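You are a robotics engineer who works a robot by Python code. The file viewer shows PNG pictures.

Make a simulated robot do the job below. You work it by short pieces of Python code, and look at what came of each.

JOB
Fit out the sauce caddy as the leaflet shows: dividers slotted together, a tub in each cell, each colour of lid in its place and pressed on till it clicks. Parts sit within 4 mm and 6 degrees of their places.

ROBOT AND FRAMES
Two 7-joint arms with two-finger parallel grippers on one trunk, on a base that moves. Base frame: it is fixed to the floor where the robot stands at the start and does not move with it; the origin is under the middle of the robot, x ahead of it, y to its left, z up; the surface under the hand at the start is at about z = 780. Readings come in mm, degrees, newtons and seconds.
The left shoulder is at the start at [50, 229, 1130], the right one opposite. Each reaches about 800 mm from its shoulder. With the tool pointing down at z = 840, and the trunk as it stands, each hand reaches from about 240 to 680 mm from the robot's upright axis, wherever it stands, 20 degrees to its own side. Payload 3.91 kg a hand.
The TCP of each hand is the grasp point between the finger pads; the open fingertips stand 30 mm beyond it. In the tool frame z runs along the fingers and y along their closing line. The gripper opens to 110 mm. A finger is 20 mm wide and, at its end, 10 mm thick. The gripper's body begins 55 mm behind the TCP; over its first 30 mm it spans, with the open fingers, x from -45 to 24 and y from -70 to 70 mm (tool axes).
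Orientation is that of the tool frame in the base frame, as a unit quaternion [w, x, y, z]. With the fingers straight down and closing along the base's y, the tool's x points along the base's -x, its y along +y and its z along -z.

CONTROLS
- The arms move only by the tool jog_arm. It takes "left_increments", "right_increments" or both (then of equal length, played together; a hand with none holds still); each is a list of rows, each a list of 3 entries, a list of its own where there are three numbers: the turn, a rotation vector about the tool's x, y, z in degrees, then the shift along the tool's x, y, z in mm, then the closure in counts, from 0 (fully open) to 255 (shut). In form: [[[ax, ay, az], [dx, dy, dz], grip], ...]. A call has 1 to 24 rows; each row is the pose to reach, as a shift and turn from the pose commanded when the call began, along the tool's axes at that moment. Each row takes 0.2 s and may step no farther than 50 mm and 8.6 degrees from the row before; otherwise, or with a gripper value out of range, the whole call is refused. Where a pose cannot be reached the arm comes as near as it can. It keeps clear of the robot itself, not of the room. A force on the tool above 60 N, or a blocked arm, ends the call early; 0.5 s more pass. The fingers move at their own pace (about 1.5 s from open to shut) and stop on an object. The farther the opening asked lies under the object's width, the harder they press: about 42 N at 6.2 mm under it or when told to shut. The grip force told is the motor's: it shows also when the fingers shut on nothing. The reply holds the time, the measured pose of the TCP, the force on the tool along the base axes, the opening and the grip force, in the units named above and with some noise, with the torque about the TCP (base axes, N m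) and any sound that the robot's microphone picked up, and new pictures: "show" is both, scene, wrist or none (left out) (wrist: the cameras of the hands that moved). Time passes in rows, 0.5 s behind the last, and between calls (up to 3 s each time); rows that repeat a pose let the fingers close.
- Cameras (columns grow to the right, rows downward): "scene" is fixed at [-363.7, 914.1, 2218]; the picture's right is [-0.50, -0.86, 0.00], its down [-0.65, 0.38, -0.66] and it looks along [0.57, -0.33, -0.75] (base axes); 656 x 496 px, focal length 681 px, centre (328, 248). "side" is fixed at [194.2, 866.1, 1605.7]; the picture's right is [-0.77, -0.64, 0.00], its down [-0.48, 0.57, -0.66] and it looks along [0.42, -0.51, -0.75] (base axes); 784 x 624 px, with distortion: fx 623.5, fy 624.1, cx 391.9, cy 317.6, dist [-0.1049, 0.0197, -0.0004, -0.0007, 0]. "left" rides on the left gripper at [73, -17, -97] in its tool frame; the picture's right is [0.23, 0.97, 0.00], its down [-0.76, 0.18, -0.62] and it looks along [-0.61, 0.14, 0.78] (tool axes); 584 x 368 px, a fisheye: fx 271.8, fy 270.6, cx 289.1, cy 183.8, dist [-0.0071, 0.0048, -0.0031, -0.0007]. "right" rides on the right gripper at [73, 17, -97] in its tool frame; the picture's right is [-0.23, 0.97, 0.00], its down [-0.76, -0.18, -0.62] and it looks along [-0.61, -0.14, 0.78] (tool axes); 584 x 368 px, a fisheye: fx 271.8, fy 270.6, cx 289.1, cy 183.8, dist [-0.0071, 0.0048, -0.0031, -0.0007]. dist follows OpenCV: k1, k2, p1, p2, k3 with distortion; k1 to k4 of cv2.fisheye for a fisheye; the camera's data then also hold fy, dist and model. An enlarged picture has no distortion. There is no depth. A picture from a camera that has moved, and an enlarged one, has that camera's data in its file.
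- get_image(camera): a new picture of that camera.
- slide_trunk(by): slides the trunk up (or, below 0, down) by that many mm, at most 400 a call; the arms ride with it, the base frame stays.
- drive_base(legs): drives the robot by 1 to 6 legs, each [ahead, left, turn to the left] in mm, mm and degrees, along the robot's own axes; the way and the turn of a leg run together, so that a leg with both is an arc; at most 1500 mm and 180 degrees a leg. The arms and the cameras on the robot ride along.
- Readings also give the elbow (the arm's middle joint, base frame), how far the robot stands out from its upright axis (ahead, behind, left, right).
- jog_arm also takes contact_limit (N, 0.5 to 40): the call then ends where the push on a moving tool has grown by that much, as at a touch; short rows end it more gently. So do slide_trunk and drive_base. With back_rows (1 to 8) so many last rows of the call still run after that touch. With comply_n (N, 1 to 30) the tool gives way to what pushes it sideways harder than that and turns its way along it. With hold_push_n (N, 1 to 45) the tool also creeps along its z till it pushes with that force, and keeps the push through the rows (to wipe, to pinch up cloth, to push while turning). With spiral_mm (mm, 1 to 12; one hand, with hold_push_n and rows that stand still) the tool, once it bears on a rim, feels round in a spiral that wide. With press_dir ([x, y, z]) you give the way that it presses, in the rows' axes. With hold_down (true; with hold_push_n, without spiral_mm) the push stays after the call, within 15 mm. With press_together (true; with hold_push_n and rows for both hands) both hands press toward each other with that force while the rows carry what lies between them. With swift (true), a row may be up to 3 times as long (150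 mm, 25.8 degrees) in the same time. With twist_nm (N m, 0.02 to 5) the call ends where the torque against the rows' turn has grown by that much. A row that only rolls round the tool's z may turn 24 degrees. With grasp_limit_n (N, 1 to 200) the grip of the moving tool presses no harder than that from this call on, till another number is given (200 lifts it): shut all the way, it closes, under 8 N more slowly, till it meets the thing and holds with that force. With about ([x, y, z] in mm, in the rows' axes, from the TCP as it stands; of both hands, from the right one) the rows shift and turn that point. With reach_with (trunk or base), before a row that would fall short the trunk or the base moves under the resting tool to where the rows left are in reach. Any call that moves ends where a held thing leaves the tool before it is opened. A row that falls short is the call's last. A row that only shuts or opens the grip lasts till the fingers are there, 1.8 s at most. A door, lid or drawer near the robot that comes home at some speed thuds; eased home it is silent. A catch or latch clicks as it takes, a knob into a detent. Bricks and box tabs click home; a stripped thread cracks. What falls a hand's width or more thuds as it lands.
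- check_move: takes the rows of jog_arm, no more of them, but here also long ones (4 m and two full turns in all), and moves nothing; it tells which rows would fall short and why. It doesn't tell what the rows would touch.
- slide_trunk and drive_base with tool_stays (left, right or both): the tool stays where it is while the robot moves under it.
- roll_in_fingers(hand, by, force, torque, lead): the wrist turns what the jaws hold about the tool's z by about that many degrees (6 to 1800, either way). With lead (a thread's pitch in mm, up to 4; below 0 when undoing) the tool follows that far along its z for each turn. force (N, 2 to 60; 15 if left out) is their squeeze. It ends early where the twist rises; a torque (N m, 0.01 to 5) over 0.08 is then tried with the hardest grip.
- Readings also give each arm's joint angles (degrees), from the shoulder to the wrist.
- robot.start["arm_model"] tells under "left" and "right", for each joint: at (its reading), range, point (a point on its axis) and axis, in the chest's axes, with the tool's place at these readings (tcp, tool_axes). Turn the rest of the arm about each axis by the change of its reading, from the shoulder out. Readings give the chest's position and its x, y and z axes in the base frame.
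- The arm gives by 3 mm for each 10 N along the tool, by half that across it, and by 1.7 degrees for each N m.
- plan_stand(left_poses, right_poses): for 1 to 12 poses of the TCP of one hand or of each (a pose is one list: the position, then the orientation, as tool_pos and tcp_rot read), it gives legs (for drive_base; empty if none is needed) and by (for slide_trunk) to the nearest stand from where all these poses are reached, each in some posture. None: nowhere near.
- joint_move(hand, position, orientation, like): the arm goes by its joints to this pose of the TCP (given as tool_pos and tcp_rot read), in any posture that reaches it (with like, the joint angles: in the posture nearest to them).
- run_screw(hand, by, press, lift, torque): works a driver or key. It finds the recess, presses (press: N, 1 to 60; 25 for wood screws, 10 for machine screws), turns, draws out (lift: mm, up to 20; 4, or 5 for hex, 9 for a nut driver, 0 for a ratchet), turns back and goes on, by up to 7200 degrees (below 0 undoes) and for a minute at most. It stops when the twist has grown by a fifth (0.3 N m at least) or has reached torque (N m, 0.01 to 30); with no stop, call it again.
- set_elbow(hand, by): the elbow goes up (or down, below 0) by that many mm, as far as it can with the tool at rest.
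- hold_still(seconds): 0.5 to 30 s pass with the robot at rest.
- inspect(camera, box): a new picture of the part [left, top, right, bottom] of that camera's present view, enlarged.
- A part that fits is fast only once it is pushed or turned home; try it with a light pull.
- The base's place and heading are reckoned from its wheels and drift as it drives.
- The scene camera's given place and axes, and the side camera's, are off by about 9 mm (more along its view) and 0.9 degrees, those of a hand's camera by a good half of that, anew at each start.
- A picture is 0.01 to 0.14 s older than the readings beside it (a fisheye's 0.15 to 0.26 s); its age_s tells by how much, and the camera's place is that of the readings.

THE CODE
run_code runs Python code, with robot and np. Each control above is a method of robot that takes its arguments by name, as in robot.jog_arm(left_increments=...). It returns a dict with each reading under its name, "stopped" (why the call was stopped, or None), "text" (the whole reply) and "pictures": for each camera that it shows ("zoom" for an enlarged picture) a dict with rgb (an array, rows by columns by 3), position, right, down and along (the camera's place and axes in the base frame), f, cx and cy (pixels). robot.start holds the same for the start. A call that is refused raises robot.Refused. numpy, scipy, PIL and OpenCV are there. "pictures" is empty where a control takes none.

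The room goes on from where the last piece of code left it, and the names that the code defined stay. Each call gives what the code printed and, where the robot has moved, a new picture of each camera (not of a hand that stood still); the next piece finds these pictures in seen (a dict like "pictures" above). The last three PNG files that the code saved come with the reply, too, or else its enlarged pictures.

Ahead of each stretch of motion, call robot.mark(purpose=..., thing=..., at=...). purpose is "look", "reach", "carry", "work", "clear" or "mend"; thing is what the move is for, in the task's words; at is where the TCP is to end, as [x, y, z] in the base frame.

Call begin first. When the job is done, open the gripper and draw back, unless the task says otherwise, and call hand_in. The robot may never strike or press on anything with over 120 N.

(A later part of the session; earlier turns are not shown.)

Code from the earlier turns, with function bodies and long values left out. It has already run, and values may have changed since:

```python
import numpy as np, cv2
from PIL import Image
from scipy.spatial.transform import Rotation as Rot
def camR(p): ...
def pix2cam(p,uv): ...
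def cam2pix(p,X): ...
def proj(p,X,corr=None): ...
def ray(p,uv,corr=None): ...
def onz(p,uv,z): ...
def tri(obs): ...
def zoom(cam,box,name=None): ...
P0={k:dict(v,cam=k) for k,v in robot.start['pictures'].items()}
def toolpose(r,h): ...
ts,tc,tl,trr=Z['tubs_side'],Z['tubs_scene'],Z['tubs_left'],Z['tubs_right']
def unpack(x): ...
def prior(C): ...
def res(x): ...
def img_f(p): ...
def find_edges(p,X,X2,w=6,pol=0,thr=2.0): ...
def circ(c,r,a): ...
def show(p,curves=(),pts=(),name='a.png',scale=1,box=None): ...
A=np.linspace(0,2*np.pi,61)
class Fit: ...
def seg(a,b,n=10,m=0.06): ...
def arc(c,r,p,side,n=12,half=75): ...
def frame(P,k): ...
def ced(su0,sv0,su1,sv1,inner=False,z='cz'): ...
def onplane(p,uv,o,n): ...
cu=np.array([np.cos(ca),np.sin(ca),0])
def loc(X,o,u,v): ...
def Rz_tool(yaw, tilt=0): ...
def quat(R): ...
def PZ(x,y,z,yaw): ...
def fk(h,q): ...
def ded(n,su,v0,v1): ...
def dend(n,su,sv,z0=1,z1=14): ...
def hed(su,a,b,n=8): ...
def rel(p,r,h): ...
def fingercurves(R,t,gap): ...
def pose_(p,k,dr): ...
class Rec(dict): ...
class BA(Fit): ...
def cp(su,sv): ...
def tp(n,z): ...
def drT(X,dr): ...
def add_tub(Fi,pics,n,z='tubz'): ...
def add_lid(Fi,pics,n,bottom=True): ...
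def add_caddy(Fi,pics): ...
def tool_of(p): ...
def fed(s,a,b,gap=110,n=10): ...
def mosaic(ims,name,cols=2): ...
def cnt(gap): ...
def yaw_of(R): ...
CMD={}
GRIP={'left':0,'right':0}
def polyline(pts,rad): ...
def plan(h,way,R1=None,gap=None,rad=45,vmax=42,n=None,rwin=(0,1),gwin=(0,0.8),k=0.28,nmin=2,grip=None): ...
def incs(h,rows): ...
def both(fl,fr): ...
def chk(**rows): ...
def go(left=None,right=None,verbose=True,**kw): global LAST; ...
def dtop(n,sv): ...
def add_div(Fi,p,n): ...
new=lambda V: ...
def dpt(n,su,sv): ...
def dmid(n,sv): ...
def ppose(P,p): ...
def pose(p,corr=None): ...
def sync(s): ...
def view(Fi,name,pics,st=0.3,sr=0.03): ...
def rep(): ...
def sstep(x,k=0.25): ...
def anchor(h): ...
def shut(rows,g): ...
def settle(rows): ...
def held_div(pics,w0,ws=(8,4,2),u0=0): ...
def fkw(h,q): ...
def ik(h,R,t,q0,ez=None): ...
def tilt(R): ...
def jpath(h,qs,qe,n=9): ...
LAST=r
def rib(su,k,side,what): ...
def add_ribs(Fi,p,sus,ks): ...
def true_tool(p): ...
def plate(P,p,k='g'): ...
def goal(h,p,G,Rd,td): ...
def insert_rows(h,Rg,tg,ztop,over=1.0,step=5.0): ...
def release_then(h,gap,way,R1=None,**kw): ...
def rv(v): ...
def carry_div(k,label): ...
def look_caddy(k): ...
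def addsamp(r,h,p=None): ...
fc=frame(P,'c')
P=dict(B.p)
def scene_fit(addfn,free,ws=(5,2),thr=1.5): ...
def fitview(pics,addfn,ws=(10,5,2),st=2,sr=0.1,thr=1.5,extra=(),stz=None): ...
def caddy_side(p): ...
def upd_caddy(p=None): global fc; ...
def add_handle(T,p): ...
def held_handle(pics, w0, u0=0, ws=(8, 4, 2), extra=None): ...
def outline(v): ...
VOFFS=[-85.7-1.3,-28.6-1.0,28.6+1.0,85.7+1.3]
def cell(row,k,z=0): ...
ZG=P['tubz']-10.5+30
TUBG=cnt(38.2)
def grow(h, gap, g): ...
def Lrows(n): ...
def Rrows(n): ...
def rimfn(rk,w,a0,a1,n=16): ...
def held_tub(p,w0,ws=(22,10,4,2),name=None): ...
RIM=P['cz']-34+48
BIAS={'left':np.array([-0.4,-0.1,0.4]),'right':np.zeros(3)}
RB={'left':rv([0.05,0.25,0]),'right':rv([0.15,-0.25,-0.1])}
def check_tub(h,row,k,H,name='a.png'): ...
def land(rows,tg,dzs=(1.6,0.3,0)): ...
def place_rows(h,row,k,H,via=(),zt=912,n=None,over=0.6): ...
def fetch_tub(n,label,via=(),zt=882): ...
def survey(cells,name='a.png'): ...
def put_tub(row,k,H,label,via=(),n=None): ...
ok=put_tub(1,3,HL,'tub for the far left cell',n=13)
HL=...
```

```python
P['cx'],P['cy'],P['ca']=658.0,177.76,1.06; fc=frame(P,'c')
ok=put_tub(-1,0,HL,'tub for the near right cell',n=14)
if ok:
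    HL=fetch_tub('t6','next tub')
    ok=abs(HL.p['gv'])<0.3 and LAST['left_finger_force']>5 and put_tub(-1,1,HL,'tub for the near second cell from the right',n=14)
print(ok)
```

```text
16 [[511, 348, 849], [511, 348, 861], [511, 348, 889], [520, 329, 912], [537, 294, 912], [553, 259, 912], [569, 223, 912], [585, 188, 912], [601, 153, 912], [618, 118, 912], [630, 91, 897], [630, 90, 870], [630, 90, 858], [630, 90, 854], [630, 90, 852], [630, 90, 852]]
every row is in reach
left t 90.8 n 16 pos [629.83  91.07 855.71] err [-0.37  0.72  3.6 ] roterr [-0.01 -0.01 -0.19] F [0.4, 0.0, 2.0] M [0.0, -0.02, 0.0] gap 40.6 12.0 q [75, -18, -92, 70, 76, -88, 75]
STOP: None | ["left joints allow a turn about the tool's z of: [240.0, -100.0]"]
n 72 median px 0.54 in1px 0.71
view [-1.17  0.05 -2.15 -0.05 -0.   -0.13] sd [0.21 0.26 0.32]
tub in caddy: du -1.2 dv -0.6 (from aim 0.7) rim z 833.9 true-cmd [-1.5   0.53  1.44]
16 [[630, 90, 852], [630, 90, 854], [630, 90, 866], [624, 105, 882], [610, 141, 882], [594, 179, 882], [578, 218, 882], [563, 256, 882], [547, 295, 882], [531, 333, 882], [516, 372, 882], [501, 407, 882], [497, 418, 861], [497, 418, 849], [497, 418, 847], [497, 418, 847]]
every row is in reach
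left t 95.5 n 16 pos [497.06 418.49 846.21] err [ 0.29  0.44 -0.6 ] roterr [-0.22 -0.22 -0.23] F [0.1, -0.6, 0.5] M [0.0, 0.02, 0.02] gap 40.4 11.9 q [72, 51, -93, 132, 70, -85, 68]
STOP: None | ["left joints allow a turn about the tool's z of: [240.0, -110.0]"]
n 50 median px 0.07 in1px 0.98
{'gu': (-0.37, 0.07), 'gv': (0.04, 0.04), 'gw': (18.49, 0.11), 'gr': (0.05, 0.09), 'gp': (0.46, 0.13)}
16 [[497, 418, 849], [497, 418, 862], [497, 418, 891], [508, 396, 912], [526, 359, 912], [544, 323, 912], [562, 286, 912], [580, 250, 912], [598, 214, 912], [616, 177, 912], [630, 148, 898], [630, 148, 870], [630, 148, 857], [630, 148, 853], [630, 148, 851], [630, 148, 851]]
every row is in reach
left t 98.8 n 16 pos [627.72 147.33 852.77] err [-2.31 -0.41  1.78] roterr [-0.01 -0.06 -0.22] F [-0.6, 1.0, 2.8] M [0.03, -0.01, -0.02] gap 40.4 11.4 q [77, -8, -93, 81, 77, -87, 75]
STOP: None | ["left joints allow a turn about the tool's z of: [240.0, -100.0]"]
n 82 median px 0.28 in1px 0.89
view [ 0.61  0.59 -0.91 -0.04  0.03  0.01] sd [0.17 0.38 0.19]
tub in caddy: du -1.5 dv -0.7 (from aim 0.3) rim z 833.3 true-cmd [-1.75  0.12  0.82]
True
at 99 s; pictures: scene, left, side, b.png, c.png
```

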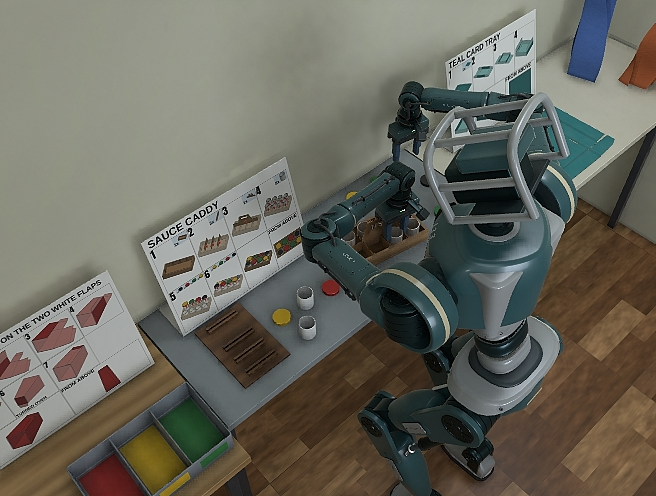

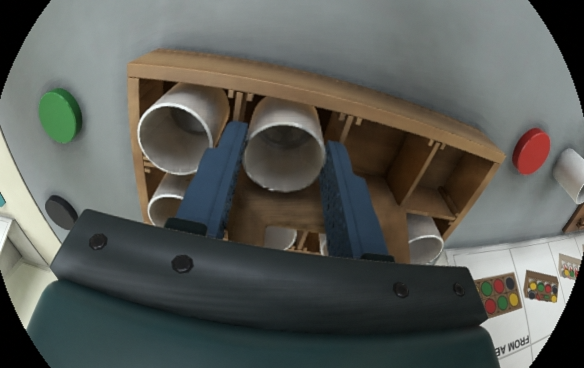

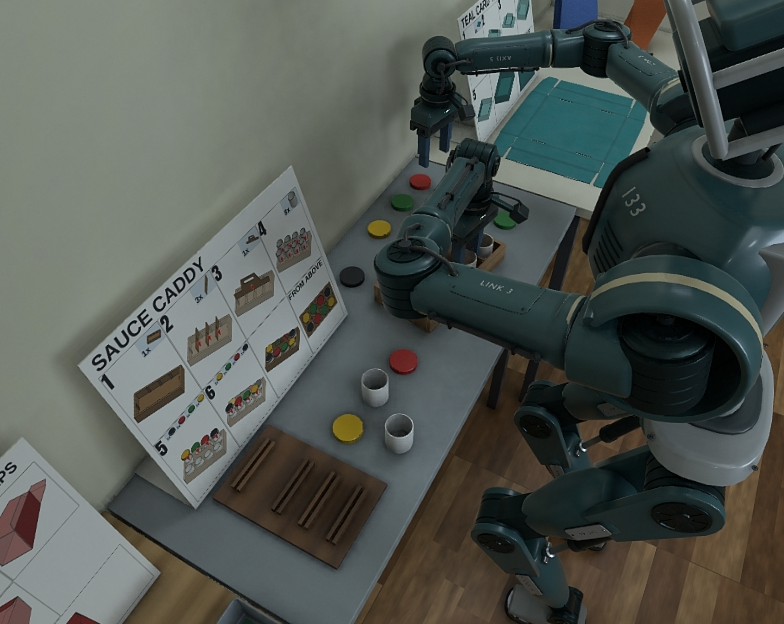

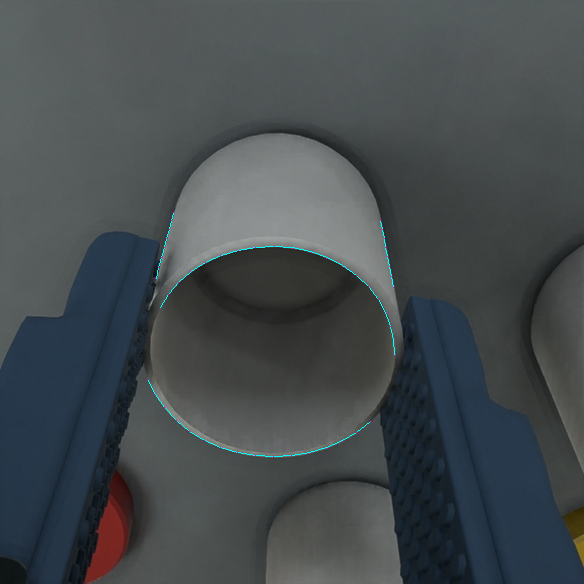

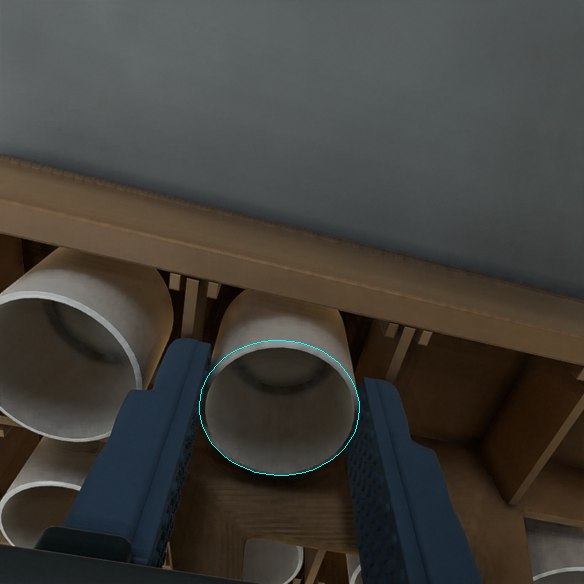

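```python
BIAS['left']=np.array([-1.0,0.0,0.4]); VOFFS[2]=28.6+1.3; VOFFS[3]=85.7+1.3
HL=fetch_tub('t4','next tub'); out,T=survey([(1,0),(1,1),(1,2),(1,3),(-1,0),(-1,1)])
ok=abs(HL.p['gv'])<0.3 and LAST['left_finger_force']>5 and put_tub(-1,2,HL,'tub for the near third cell from the right',n=14)
if ok: HL=fetch_tub('t7','last tub')
print(ok)
```

```text
14 [[630, 148, 851], [630, 148, 854], [630, 148, 870], [625, 175, 882], [618, 218, 882], [611, 261, 882], [604, 304, 882], [597, 347, 882], [589, 391, 882], [582, 433, 882], [578, 457, 866], [578, 457, 849], [578, 457, 847], [578, 457, 847]]
every row is in reach
left t 102.5 n 14 pos [579.56 457.21 846.49] err [ 1.23  0.3  -0.33] roterr [-0.07  0.16  0.3 ] F [0.7, 0.5, 0.1] M [-0.02, 0.01, 0.02] gap 40.6 8.1 q [76, 48, -92, 114, 77, -83, 53]
STOP: None | ["left joints allow a turn about the tool's z of: [220.0, -120.0]"]
n 50 median px 0.09 in1px 0.98
{'gu': (0.38, 0.07), 'gv': (-0.06, 0.04), 'gw': (18.85, 0.12), 'gr': (-0.12, 0.09), 'gp': (-0.07, 0.13)}
n 100 median px 0.27 in1px 0.88
caddy [658.   177.78   1.04] moved [-0.98 -0.62 -0.09]
n 309 median px 0.12 in1px 0.99
(1, 0) du 0.2 dv -0.5 sd 0.16
(1, 1) du -0.1 dv -1.7 sd 0.14
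(1, 2) du 0.2 dv 1.3 sd 0.14
(1, 3) du -0.7 dv 1.5 sd 0.12
(-1, 0) du -0.5 dv -0.7 sd 0.14
(-1, 1) du -1.5 dv -0.9 sd 0.13
rim 833.02
16 [[578, 457, 849], [578, 457, 860], [578, 457, 886], [582, 442, 912], [589, 406, 912], [596, 371, 912], [604, 336, 912], [611, 301, 912], [618, 266, 912], [626, 230, 912], [630, 207, 894], [630, 207, 868], [630, 207, 857], [630, 207, 853], [630, 207, 852], [630, 207, 851]]
every row is in reach
left t 105.8 n 16 pos [629.27 207.81 852.26] err [-1.07  0.59  1.01] roterr [-0.16  0.07  0.22] F [0.2, -0.1, 3.2] M [-0.07, 0.04, 0.03] gap 40.5 11.5 q [79, 3, -94, 90, 79, -86, 74]
STOP: None | ["left joints allow a turn about the tool's z of: [240.0, -100.0]"]
n 100 median px 0.23 in1px 0.86
view [ 0.28 -1.14 -0.46 -0.04 -0.03 -0.03] sd [0.14 0.39 0.12]
tub in caddy: du 0.1 dv 0.6 (from aim -0.7) rim z 833.0 true-cmd [-0.75 -0.64  0.58]
15 [[630, 207, 851], [630, 207, 853], [630, 207, 867], [622, 225, 882], [606, 260, 882], [588, 298, 882], [571, 335, 882], [554, 372, 882], [537, 409, 882], [519, 447, 882], [503, 482, 882], [496, 496, 862], [496, 496, 849], [496, 496, 847], [496, 496, 847]]
every row is in reach
left t 109.8 n 15 pos [495.55 496.35 847.96] err [-0.7  -0.11  1.15] roterr [-0.18  0.23  0.27] F [0.7, -0.9, -0.2] M [-0.01, 0.04, 0.0] gap 40.9 16.1 q [76, 65, -95, 130, 74, -80, 52]
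STOP: None | ["left joints allow a turn about the tool's z of: [220.0, -120.0]"]
n 52 median px 0.09 in1px 0.96
{'gu': (-0.62, 0.07), 'gv': (0.01, 0.04), 'gw': (20.2, 0.12), 'gr': (-0.06, 0.09), 'gp': (0.07, 0.13)}
True
at 110 s; pictures: scene, left, side, a.png, c.png, b.png
```

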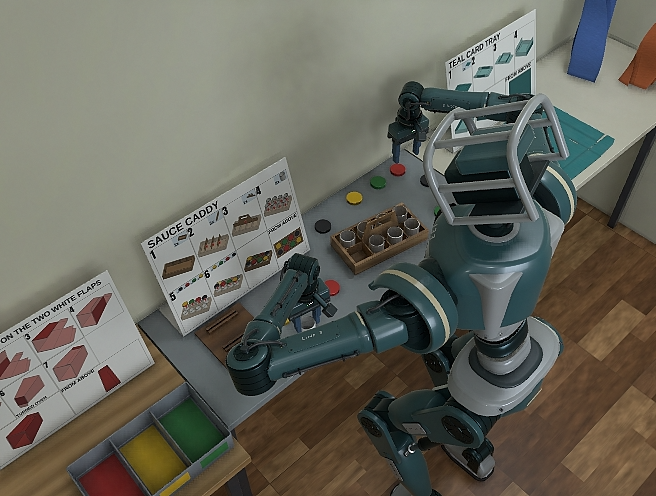

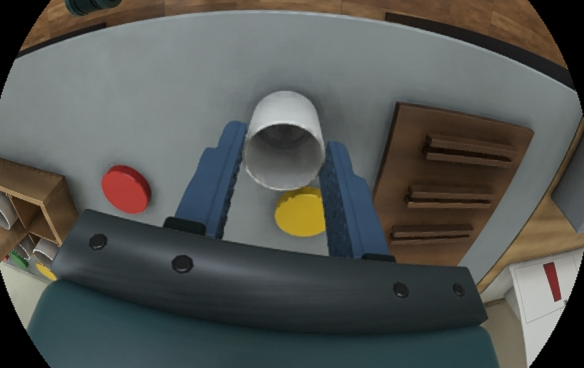

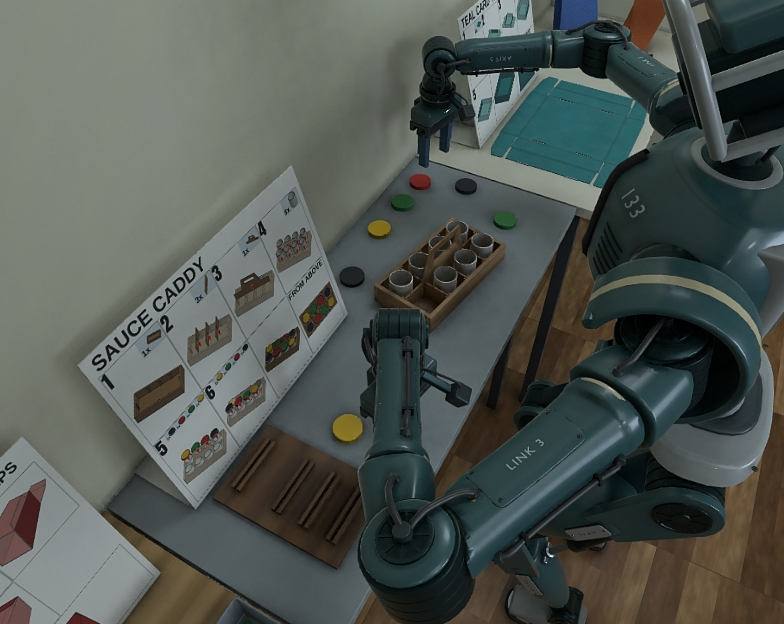

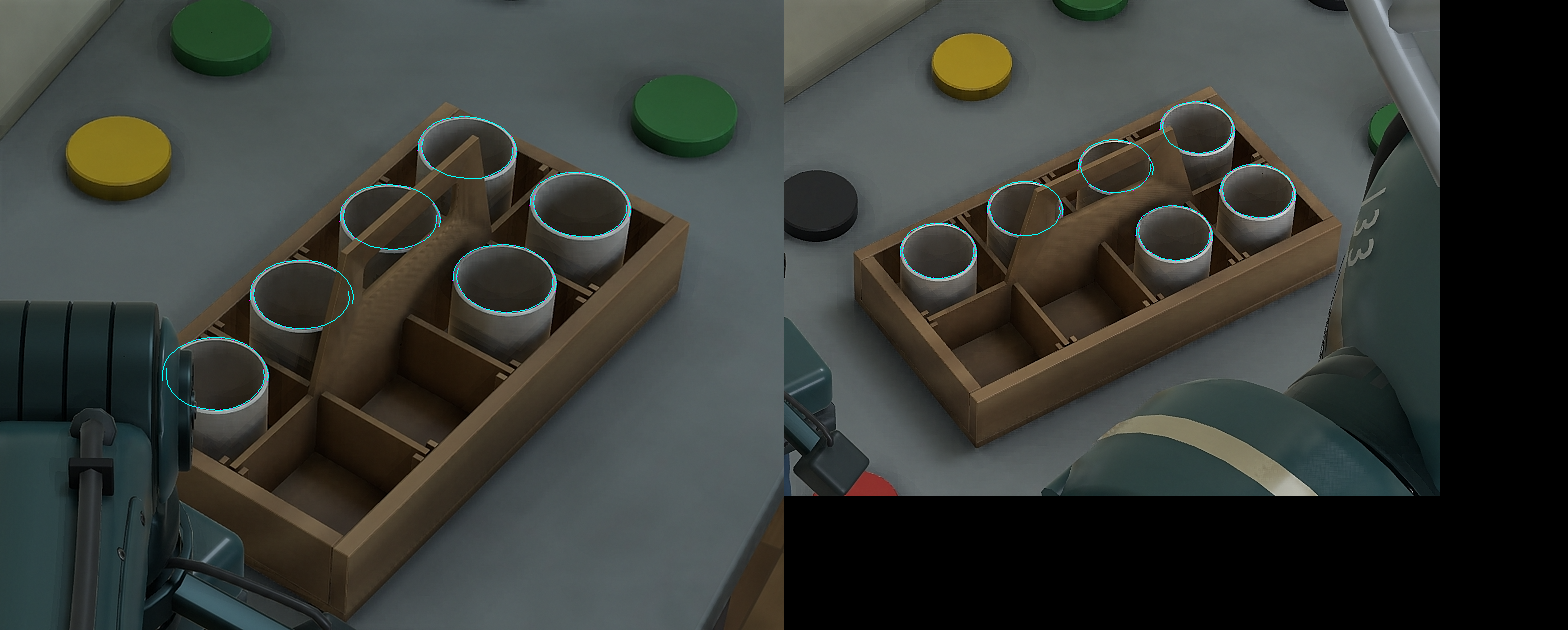

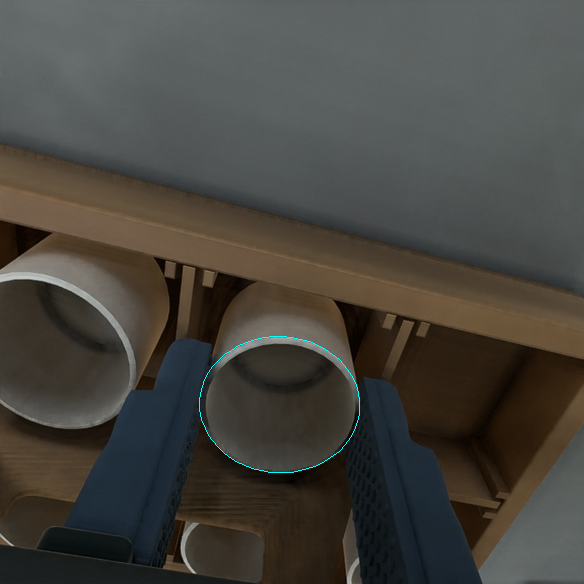

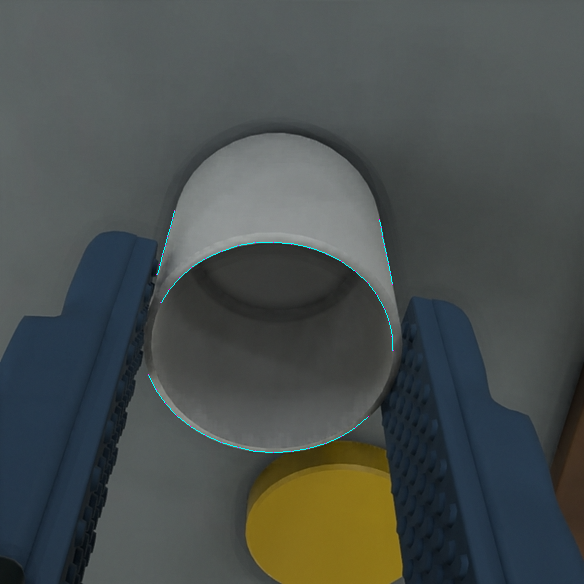

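```python
BIAS['left']=np.array([-1.0,-0.1,0.4])
ok=put_tub(-1,3,HL,'last tub, near left cell',n=14); print(ok)
zr=zoom('right',[170,5,430,215]); zy=zoom('right',[350,30,520,140])
T=fitview([zr,zy],lambda T:([add_lid(T,[zr],n) for n in('r1','g1','k2')],add_lid(T,[zy],'y1'),add_lid(T,[zy],'g1')),ws=(6,3,2)); mosaic([T.draw(zr,'a.png',1.3),T.draw(zy,'a.png',1.3)],'a.png')
print('true',true_tool(zr)[1],'read',tool_of(zr)[1],'cmd',CMD['right'][1],np.degrees(Rot.from_matrix(true_tool(zr)[0]@CMD['right'][0].T).as_rotvec()))
zw=zoom('right',[20,120,330,260],'b.png')
```

```text
16 [[496, 496, 849], [496, 496, 861], [496, 496, 887], [505, 481, 912], [523, 449, 912], [542, 417, 912], [560, 384, 912], [578, 352, 912], [597, 320, 912], [615, 288, 912], [628, 265, 896], [628, 264, 870], [628, 264, 858], [628, 264, 854], [628, 264, 853], [628, 264, 853]]
every row is in reach
left t 113.2 n 16 pos [626.94 265.23 853.31] err [-1.37  0.91  0.71] roterr [-0.19  0.1   0.12] F [-1.1, 0.7, 3.7] M [0.01, -0.03, 0.0] gap 40.9 16.1 q [80, 13, -95, 97, 80, -84, 71]
STOP: None | ["left joints allow a turn about the tool's z of: [240.0, -100.0]"]
n 76 median px 0.51 in1px 0.72
view [ 1.12 -1.32  0.2   0.13 -0.12 -0.01] sd [0.16 0.31 0.31]
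tub in caddy: du 0.9 dv 1.2 (from aim -0.1) rim z 833.5 true-cmd [-0.04 -0.21  1.1 ]
True
n 115 median px 0.16 in1px 0.99
view [-1.5  -1.21  1.14 -0.05 -0.08 -0.01] sd [0.34 0.26 0.16]
true [838.04 -27.87 892.49] read [839.41 -26.55 891.24] cmd [840. -28. 893.] [ 0.16 -0.07 -0.28]
at 113 s; pictures: scene, left, side, c.png, a.png, b.png
```

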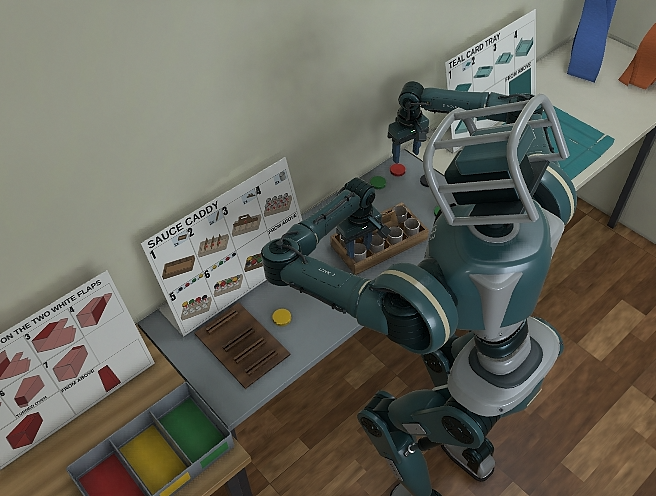

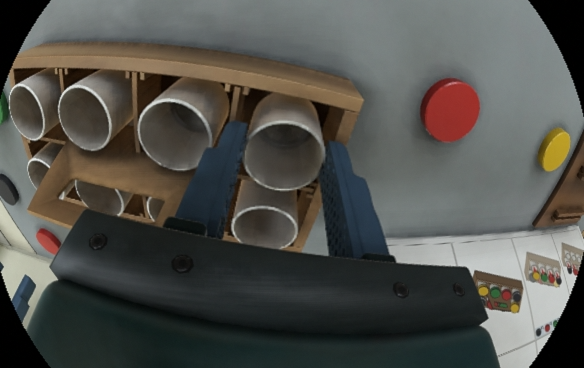

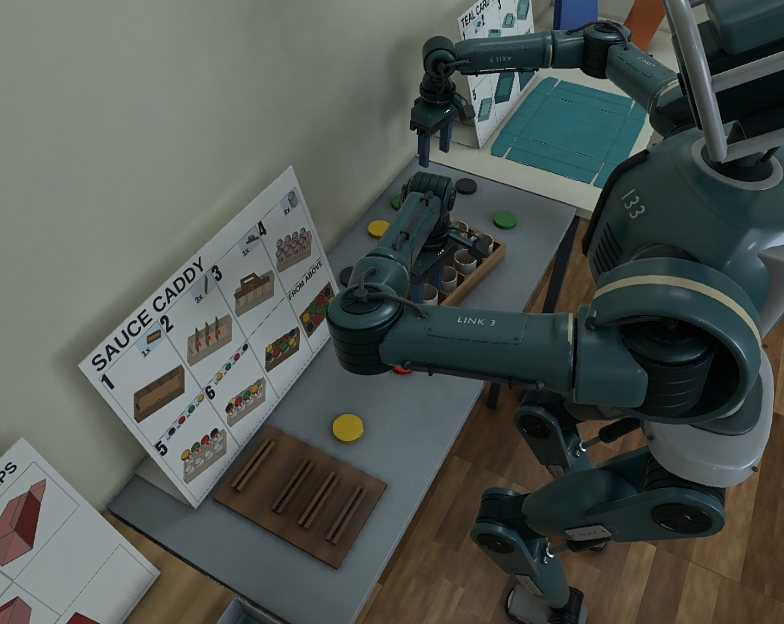

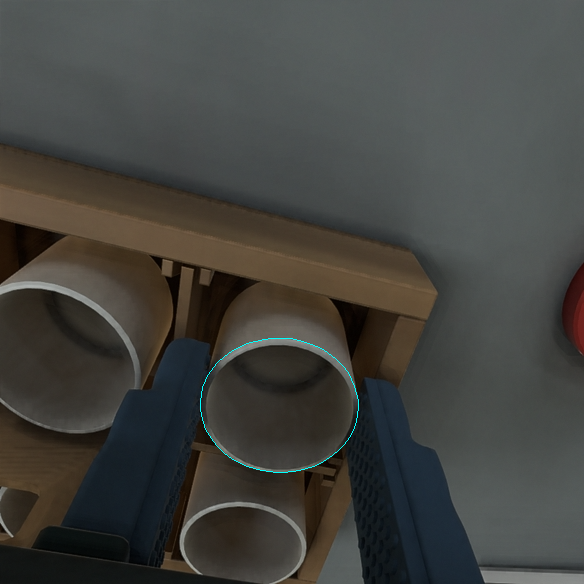

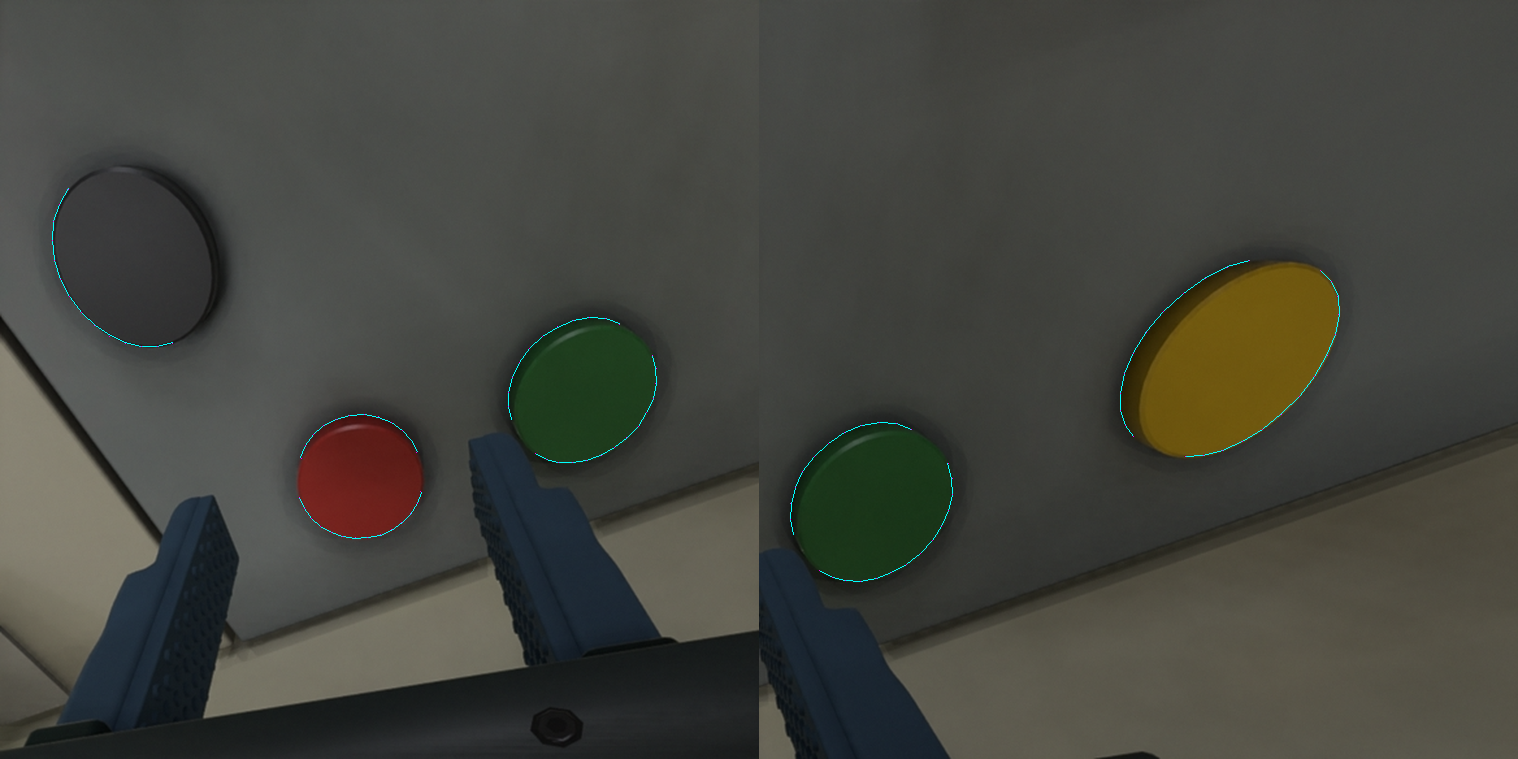

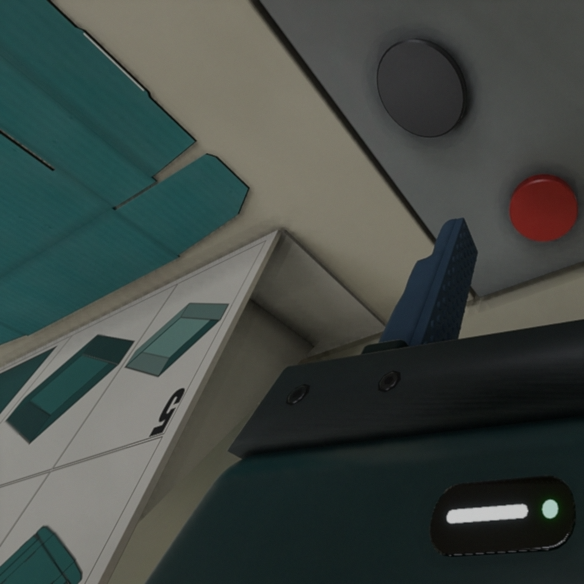

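```python
tu=np.array([np.cos(np.radians(11.8)),np.sin(np.radians(11.8)),0])
e=onz(zr,np.array([(250,640),(480,560),(700,481)])/1.3,P['T']); print('far edge',e,e@tu)
e=onz(zy,np.array([(150,641),(700,443)])/1.3,P['T']); print(e,e@tu)
for n in ('r1','g1','y1','k1'): print(n,np.array([P[n+'x'],P[n+'y'],0])@tu)
print('other leaflet foot',onz(zw,[(281,230),(20,338)],P['T']))
w=onz(tl,[(10,46),(400,57),(10,30)],0); print('wall foot',w,w@tu)
Image.fromarray(P0['left']['rgb'][100:160,150:450]).resize((1200,240),Image.LANCZOS).save('a.png')
s=zoom('side',[370,20,500,150],'b.png')
Rt,tt=tool_of(zr)
show(s,[np.array([tt+Rt@[r_*np.cos(a),r_*np.sin(a),z_] for a in A]) for r_,z_ in((40,-110),(45,-190))],name='b.png')
```

```text
far edge [[946.24 -96.73 779.04]
 [923.2   14.17 779.04]
 [903.93 101.29 779.04]] [906.47 906.59 905.54]
[[914.12  70.45 779.04]
 [877.61 231.98 779.04]] [909.2 906.5]
r1 848.380228055156
g1 849.709343015949
y1 849.9498794790909
k1 829.631717190241
other leaflet foot [[ 850.18 -222.08  779.04]
 [ 901.34 -551.07  779.04]]
wall foot [[904.59 267.89   0.  ]
 [793.8  810.25   0.  ]
 [879.53 264.23   0.  ]] [940.25 942.71 914.98]
at 113 s; pictures: a.png, b.png
```

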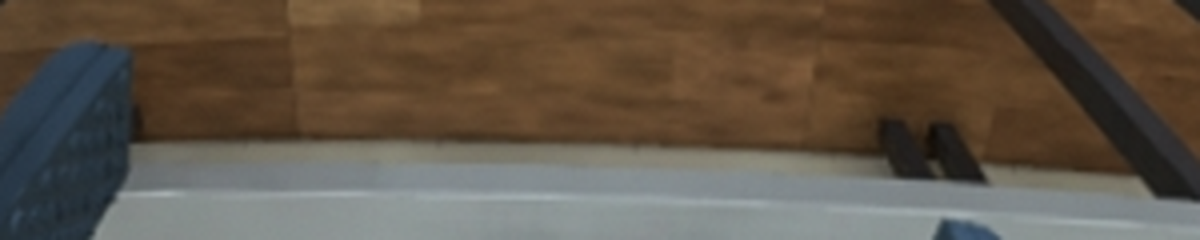

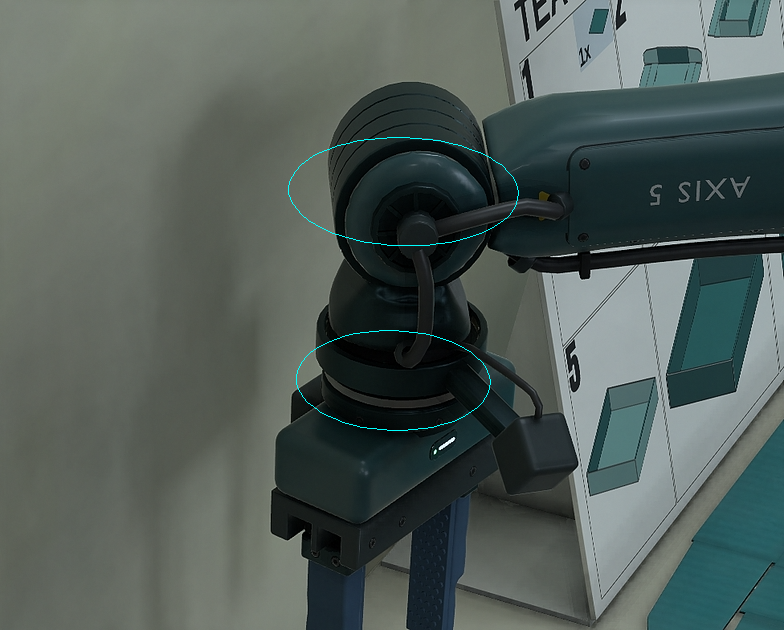

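```python
ZL=P['lidz']-6+30
def pad(rows,n): return rows+[rows[-1]]*(n-len(rows))
t=CMD['left'][1]; g0=GRIP['left']; GRIP['left']=cnt(46.5)
tgL=np.array([P['y2x'],P['y2y'],ZL+0.3])
rl_=plan('left',[[t[0],t[1],882],[tgL[0],tgL[1]-60,870],[tgL[0],tgL[1],850],tgL],rv([0.1,0,0])@Rz_tool(P['ca']+20),gap=60,gwin=(0.3,0.6),rwin=(0.25,0.8),rad=[14,50,20],vmax=42,k=0.3); GRIP['left']=g0
rl_=[(CMD['left'][0],t,cnt(46.5))]+rl_
tgR=np.array([P['r1x']+1.7,P['r1y'],ZL+0.5])
rr_=plan('right',[[tgR[0],tgR[1],850],tgR],rv([-0.16,0.07,0])@Rz_tool(11.8),rad=20,n=len(rl_)-1,rwin=(0,0.6),k=0.4); rr_=[(CMD['right'][0],CMD['right'][1],GRIP['right'])]+rr_
mv=dict(left=shut(rl_,255),right=shut(rr_,255))
print(len(rl_),[np.round(r_[1]).astype(int).tolist() for r_ in rl_]); r=chk(**mv); assert 'every row' in r['text']
robot.mark(purpose='reach',thing='red lid for the far row (right hand), yellow lid (left hand)',at=[float(v) for v in tgR])
r=go(**mv,grasp_limit_n=30)
LL=zoom('left',[205,70,375,230],'b.png'); LR=zoom('right',[205,70,375,230],'c.png')
ALL=[(a,b) for a in(1,-1) for b in range(4)]
TUB,T=survey(ALL)
```

```text
13 [[628, 264, 853], [628, 264, 855], [628, 264, 870], [622, 288, 881], [611, 325, 878], [600, 364, 876], [590, 402, 874], [579, 440, 871], [572, 479, 866], [570, 516, 855], [570, 531, 830], [570, 531, 815], [570, 531, 812]]
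every row is in reach
left t 117.7 n 14 pos [570.03 532.77 811.18] err [-0.18  1.96 -1.23] roterr [-0.19 -0.14  0.05] F [0.2, 0.5, -0.4] M [0.02, -0.01, 0.02] gap 46.3 24.9 q [76, 58, -97, 110, 76, -75, 60]
right t 117.7 n 14 pos [873.87 -29.24 812.11] err [-0.55 -0.45 -0.5 ] roterr [ 0.23 -0.08 -0.03] F [-0.8, -1.4, 0.0] M [-0.04, -0.01, 0.0] gap 46.5 28.0 q [76, 46, -90, 63, -94, 76, -158]
STOP: None | ["left joints allow a turn about the tool's z of: [230.0, -110.0]", "right joints allow a turn about the tool's z of: [330.0, -10.0]"]
n 106 median px 0.26 in1px 0.92
caddy [658.02 177.81   1.05] moved [-0.96 -0.59 -0.07]
n 450 median px 0.12 in1px 0.99
(1, 0) du 0.1 dv -0.6 sd 0.14
(1, 1) du -0.1 dv -1.7 sd 0.13
(1, 2) du 0.2 dv 1.3 sd 0.13
(1, 3) du -0.7 dv 1.5 sd 0.11
(-1, 0) du -0.5 dv -0.7 sd 0.13
(-1, 1) du -1.5 dv -0.9 sd 0.12
(-1, 2) du 0.5 dv 1.0 sd 0.11
(-1, 3) du 1.0 dv 1.5 sd 0.10
rim 833.02
at 118 s; pictures: scene, right, left, side, b.png, c.png, a.png
```

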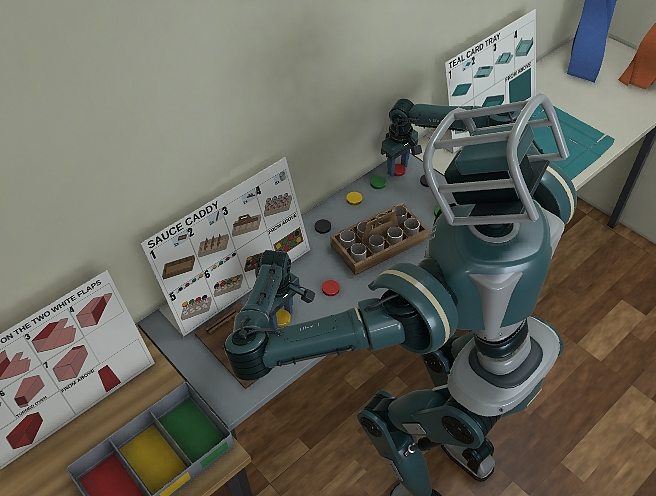

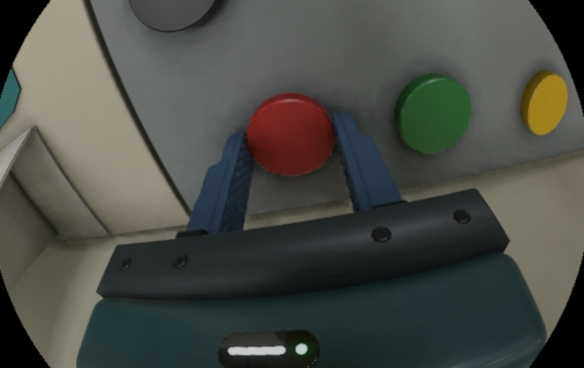

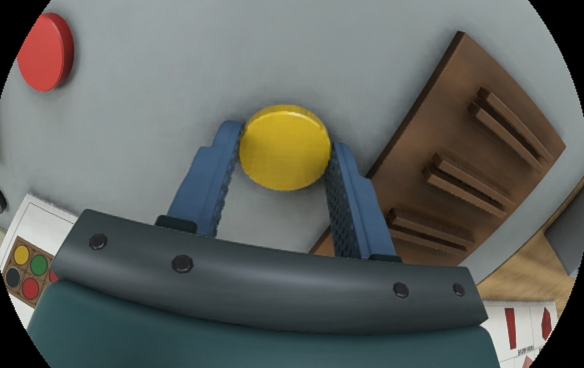

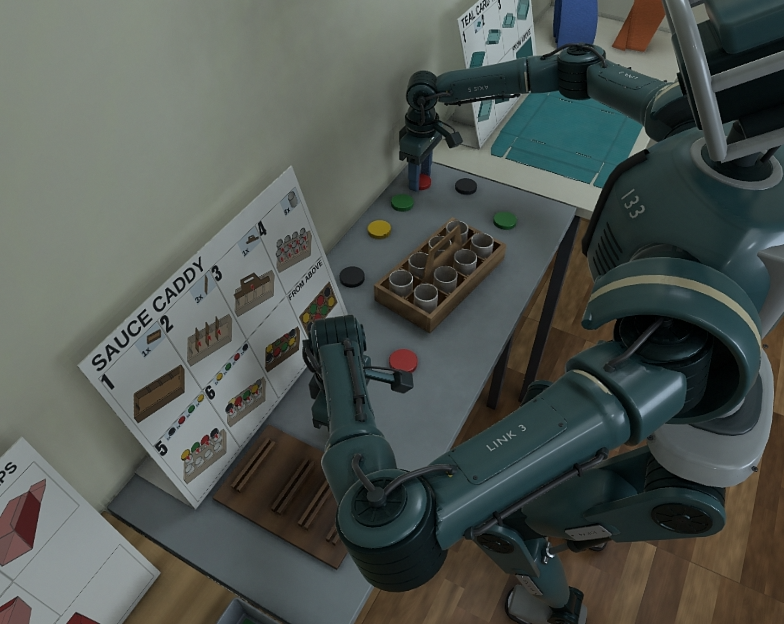

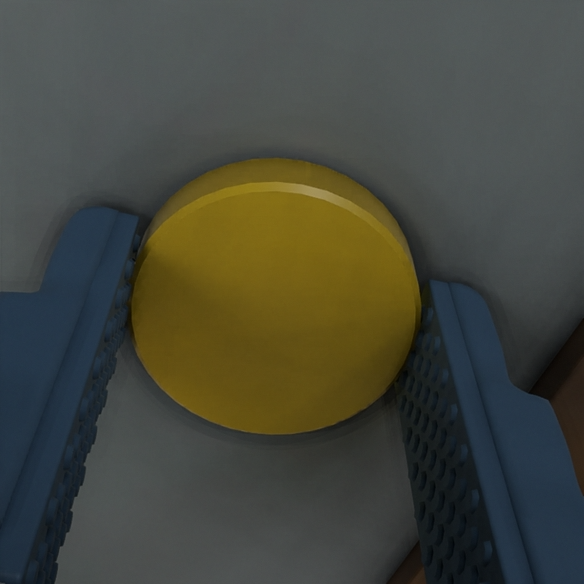

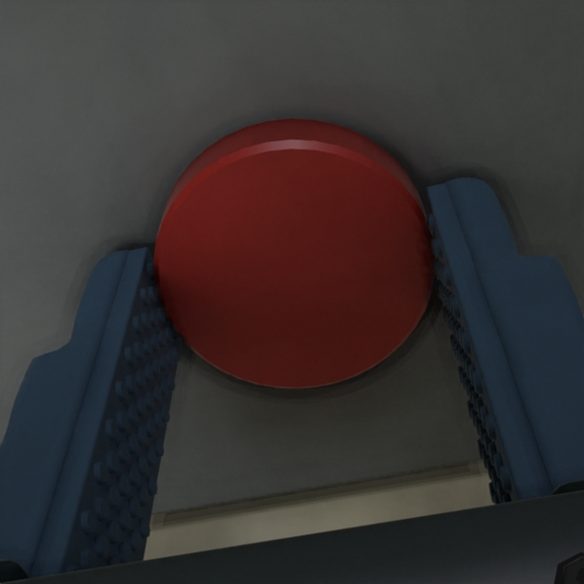

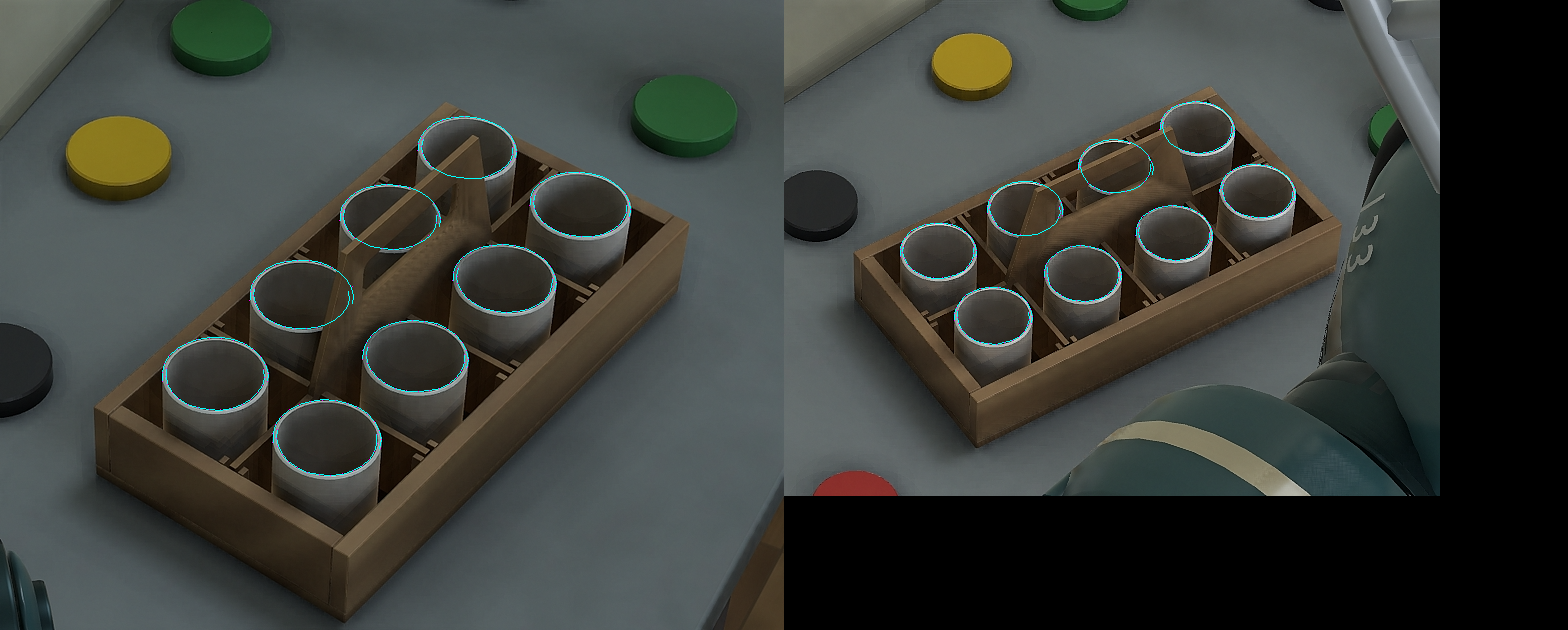

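```python
LH=P['lidz']-P['T']
def held_lid(p,w0,ws=(22,10,4,2),thr=1.5):
    Hf=BA()
    for n,v,s in (('gu',0,3),('gv',0,1),('gw',w0,1.0),('gr',0,0.3),('gp',0,0.4),('gq',0,0)): Hf.par(n,v,s)
    Hf.edge([p],rimfn(23.66,0,118,242,20)); Hf.edge([p],rimfn(23.7,LH,-58,58,20))
    Hf.run(ws,thr=thr); Hf.rep(['gu','gv','gw','gr','gp']); return Hf
HL=held_lid(LL,tool_of(LL)[1][2]-P['lidz']); HR=held_lid(LR,tool_of(LR)[1][2]-P['lidz'])
print(tool_of(LL)[1][2]-P['lidz'],tool_of(LR)[1][2]-P['lidz'])
mosaic([HL.draw(LL,'b.png',1),HR.draw(LR,'b.png',1)],'b.png')
RIM=833.0
def tubxy(row,k,z): return fc(TUB[(row,k)][0],TUB[(row,k)][1],z)
def lid_pre(h,row,k,H,yaw,via=(),zt=886,n=None,out=1.0,gap=6):
    R=Rz_tool(P['ca']+yaw); t=CMD[h][1]; G=H.p
    tg=tubxy(row,k,RIM+gap+LH)+row*out*cu-R@np.array([G['gu'],G['gv'],G['gw']])-BIAS[h]
    way=[[t[0],t[1],zt]]+[[v[0],v[1],zt] for v in via]+[[tg[0],tg[1],zt],tg]
    return settle(plan(h,way,RB[h]@R,rad=[45]+[50]*len(via)+[30],n=n,vmax=40,k=0.35,rwin=(0.2,0.85))),tg
BIAS['right']=np.array([-0.3,0.5,-0.3])
rows,tg=lid_pre('right',1,1,HR,0,via=[fc(70,-40,0)],n=14)
print([np.round(r_[1]).astype(int).tolist() for r_ in rows]); r=chk(right=rows); assert 'every row' in r['text']
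assert abs(HR.p['gv'])<0.4 and abs(HR.p['gu'])<3
robot.mark(purpose='carry',thing='red lid, far row',at=[float(v) for v in tg-[0,0,13]])
r=go(right=rows)
VA={'a':zoom('right',[190,20,400,230]),'b':zoom('right',[60,0,260,220]),'c':zoom('right',[320,0,520,220]),'s':zoom('side',[400,195,500,285])}
mosaic([Image.fromarray(VA[k]['rgb']) for k in 'bacs'],'a.png',2)
```

```text
n 40 median px 0.10 in1px 1.00
{'gu': (0.19, 0.07), 'gv': (-0.01, 0.05), 'gw': (22.59, 0.17), 'gr': (-0.02, 0.23), 'gp': (0.07, 0.28)}
n 40 median px 0.12 in1px 1.00
{'gu': (1.46, 0.07), 'gv': (-0.04, 0.05), 'gw': (23.96, 0.18), 'gr': (-0.0, 0.25), 'gp': (-0.05, 0.3)}
23.06745863292099 23.99718341268374
[[874, -29, 814], [874, -29, 822], [874, -29, 840], [870, -24, 868], [852, -3, 885], [829, 24, 886], [805, 51, 886], [782, 78, 886], [758, 105, 886], [734, 129, 886], [709, 143, 886], [692, 147, 881], [690, 148, 874], [690, 148, 872], [690, 148, 872]]
every row is in reach
right t 120.8 n 15 pos [689.96 147.93 871.12] err [ 0.26  0.34 -1.22] roterr [-0.18  0.17  0.21] F [1.1, 0.7, -0.6] M [-0.01, -0.05, -0.03] gap 46.5 27.9 q [80, 41, -90, 108, -100, 86, -98]
STOP: None | ["right joints allow a turn about the tool's z of: [270.0, -70.0]"]
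at 121 s; pictures: scene, right, side, b.png, a.png
```

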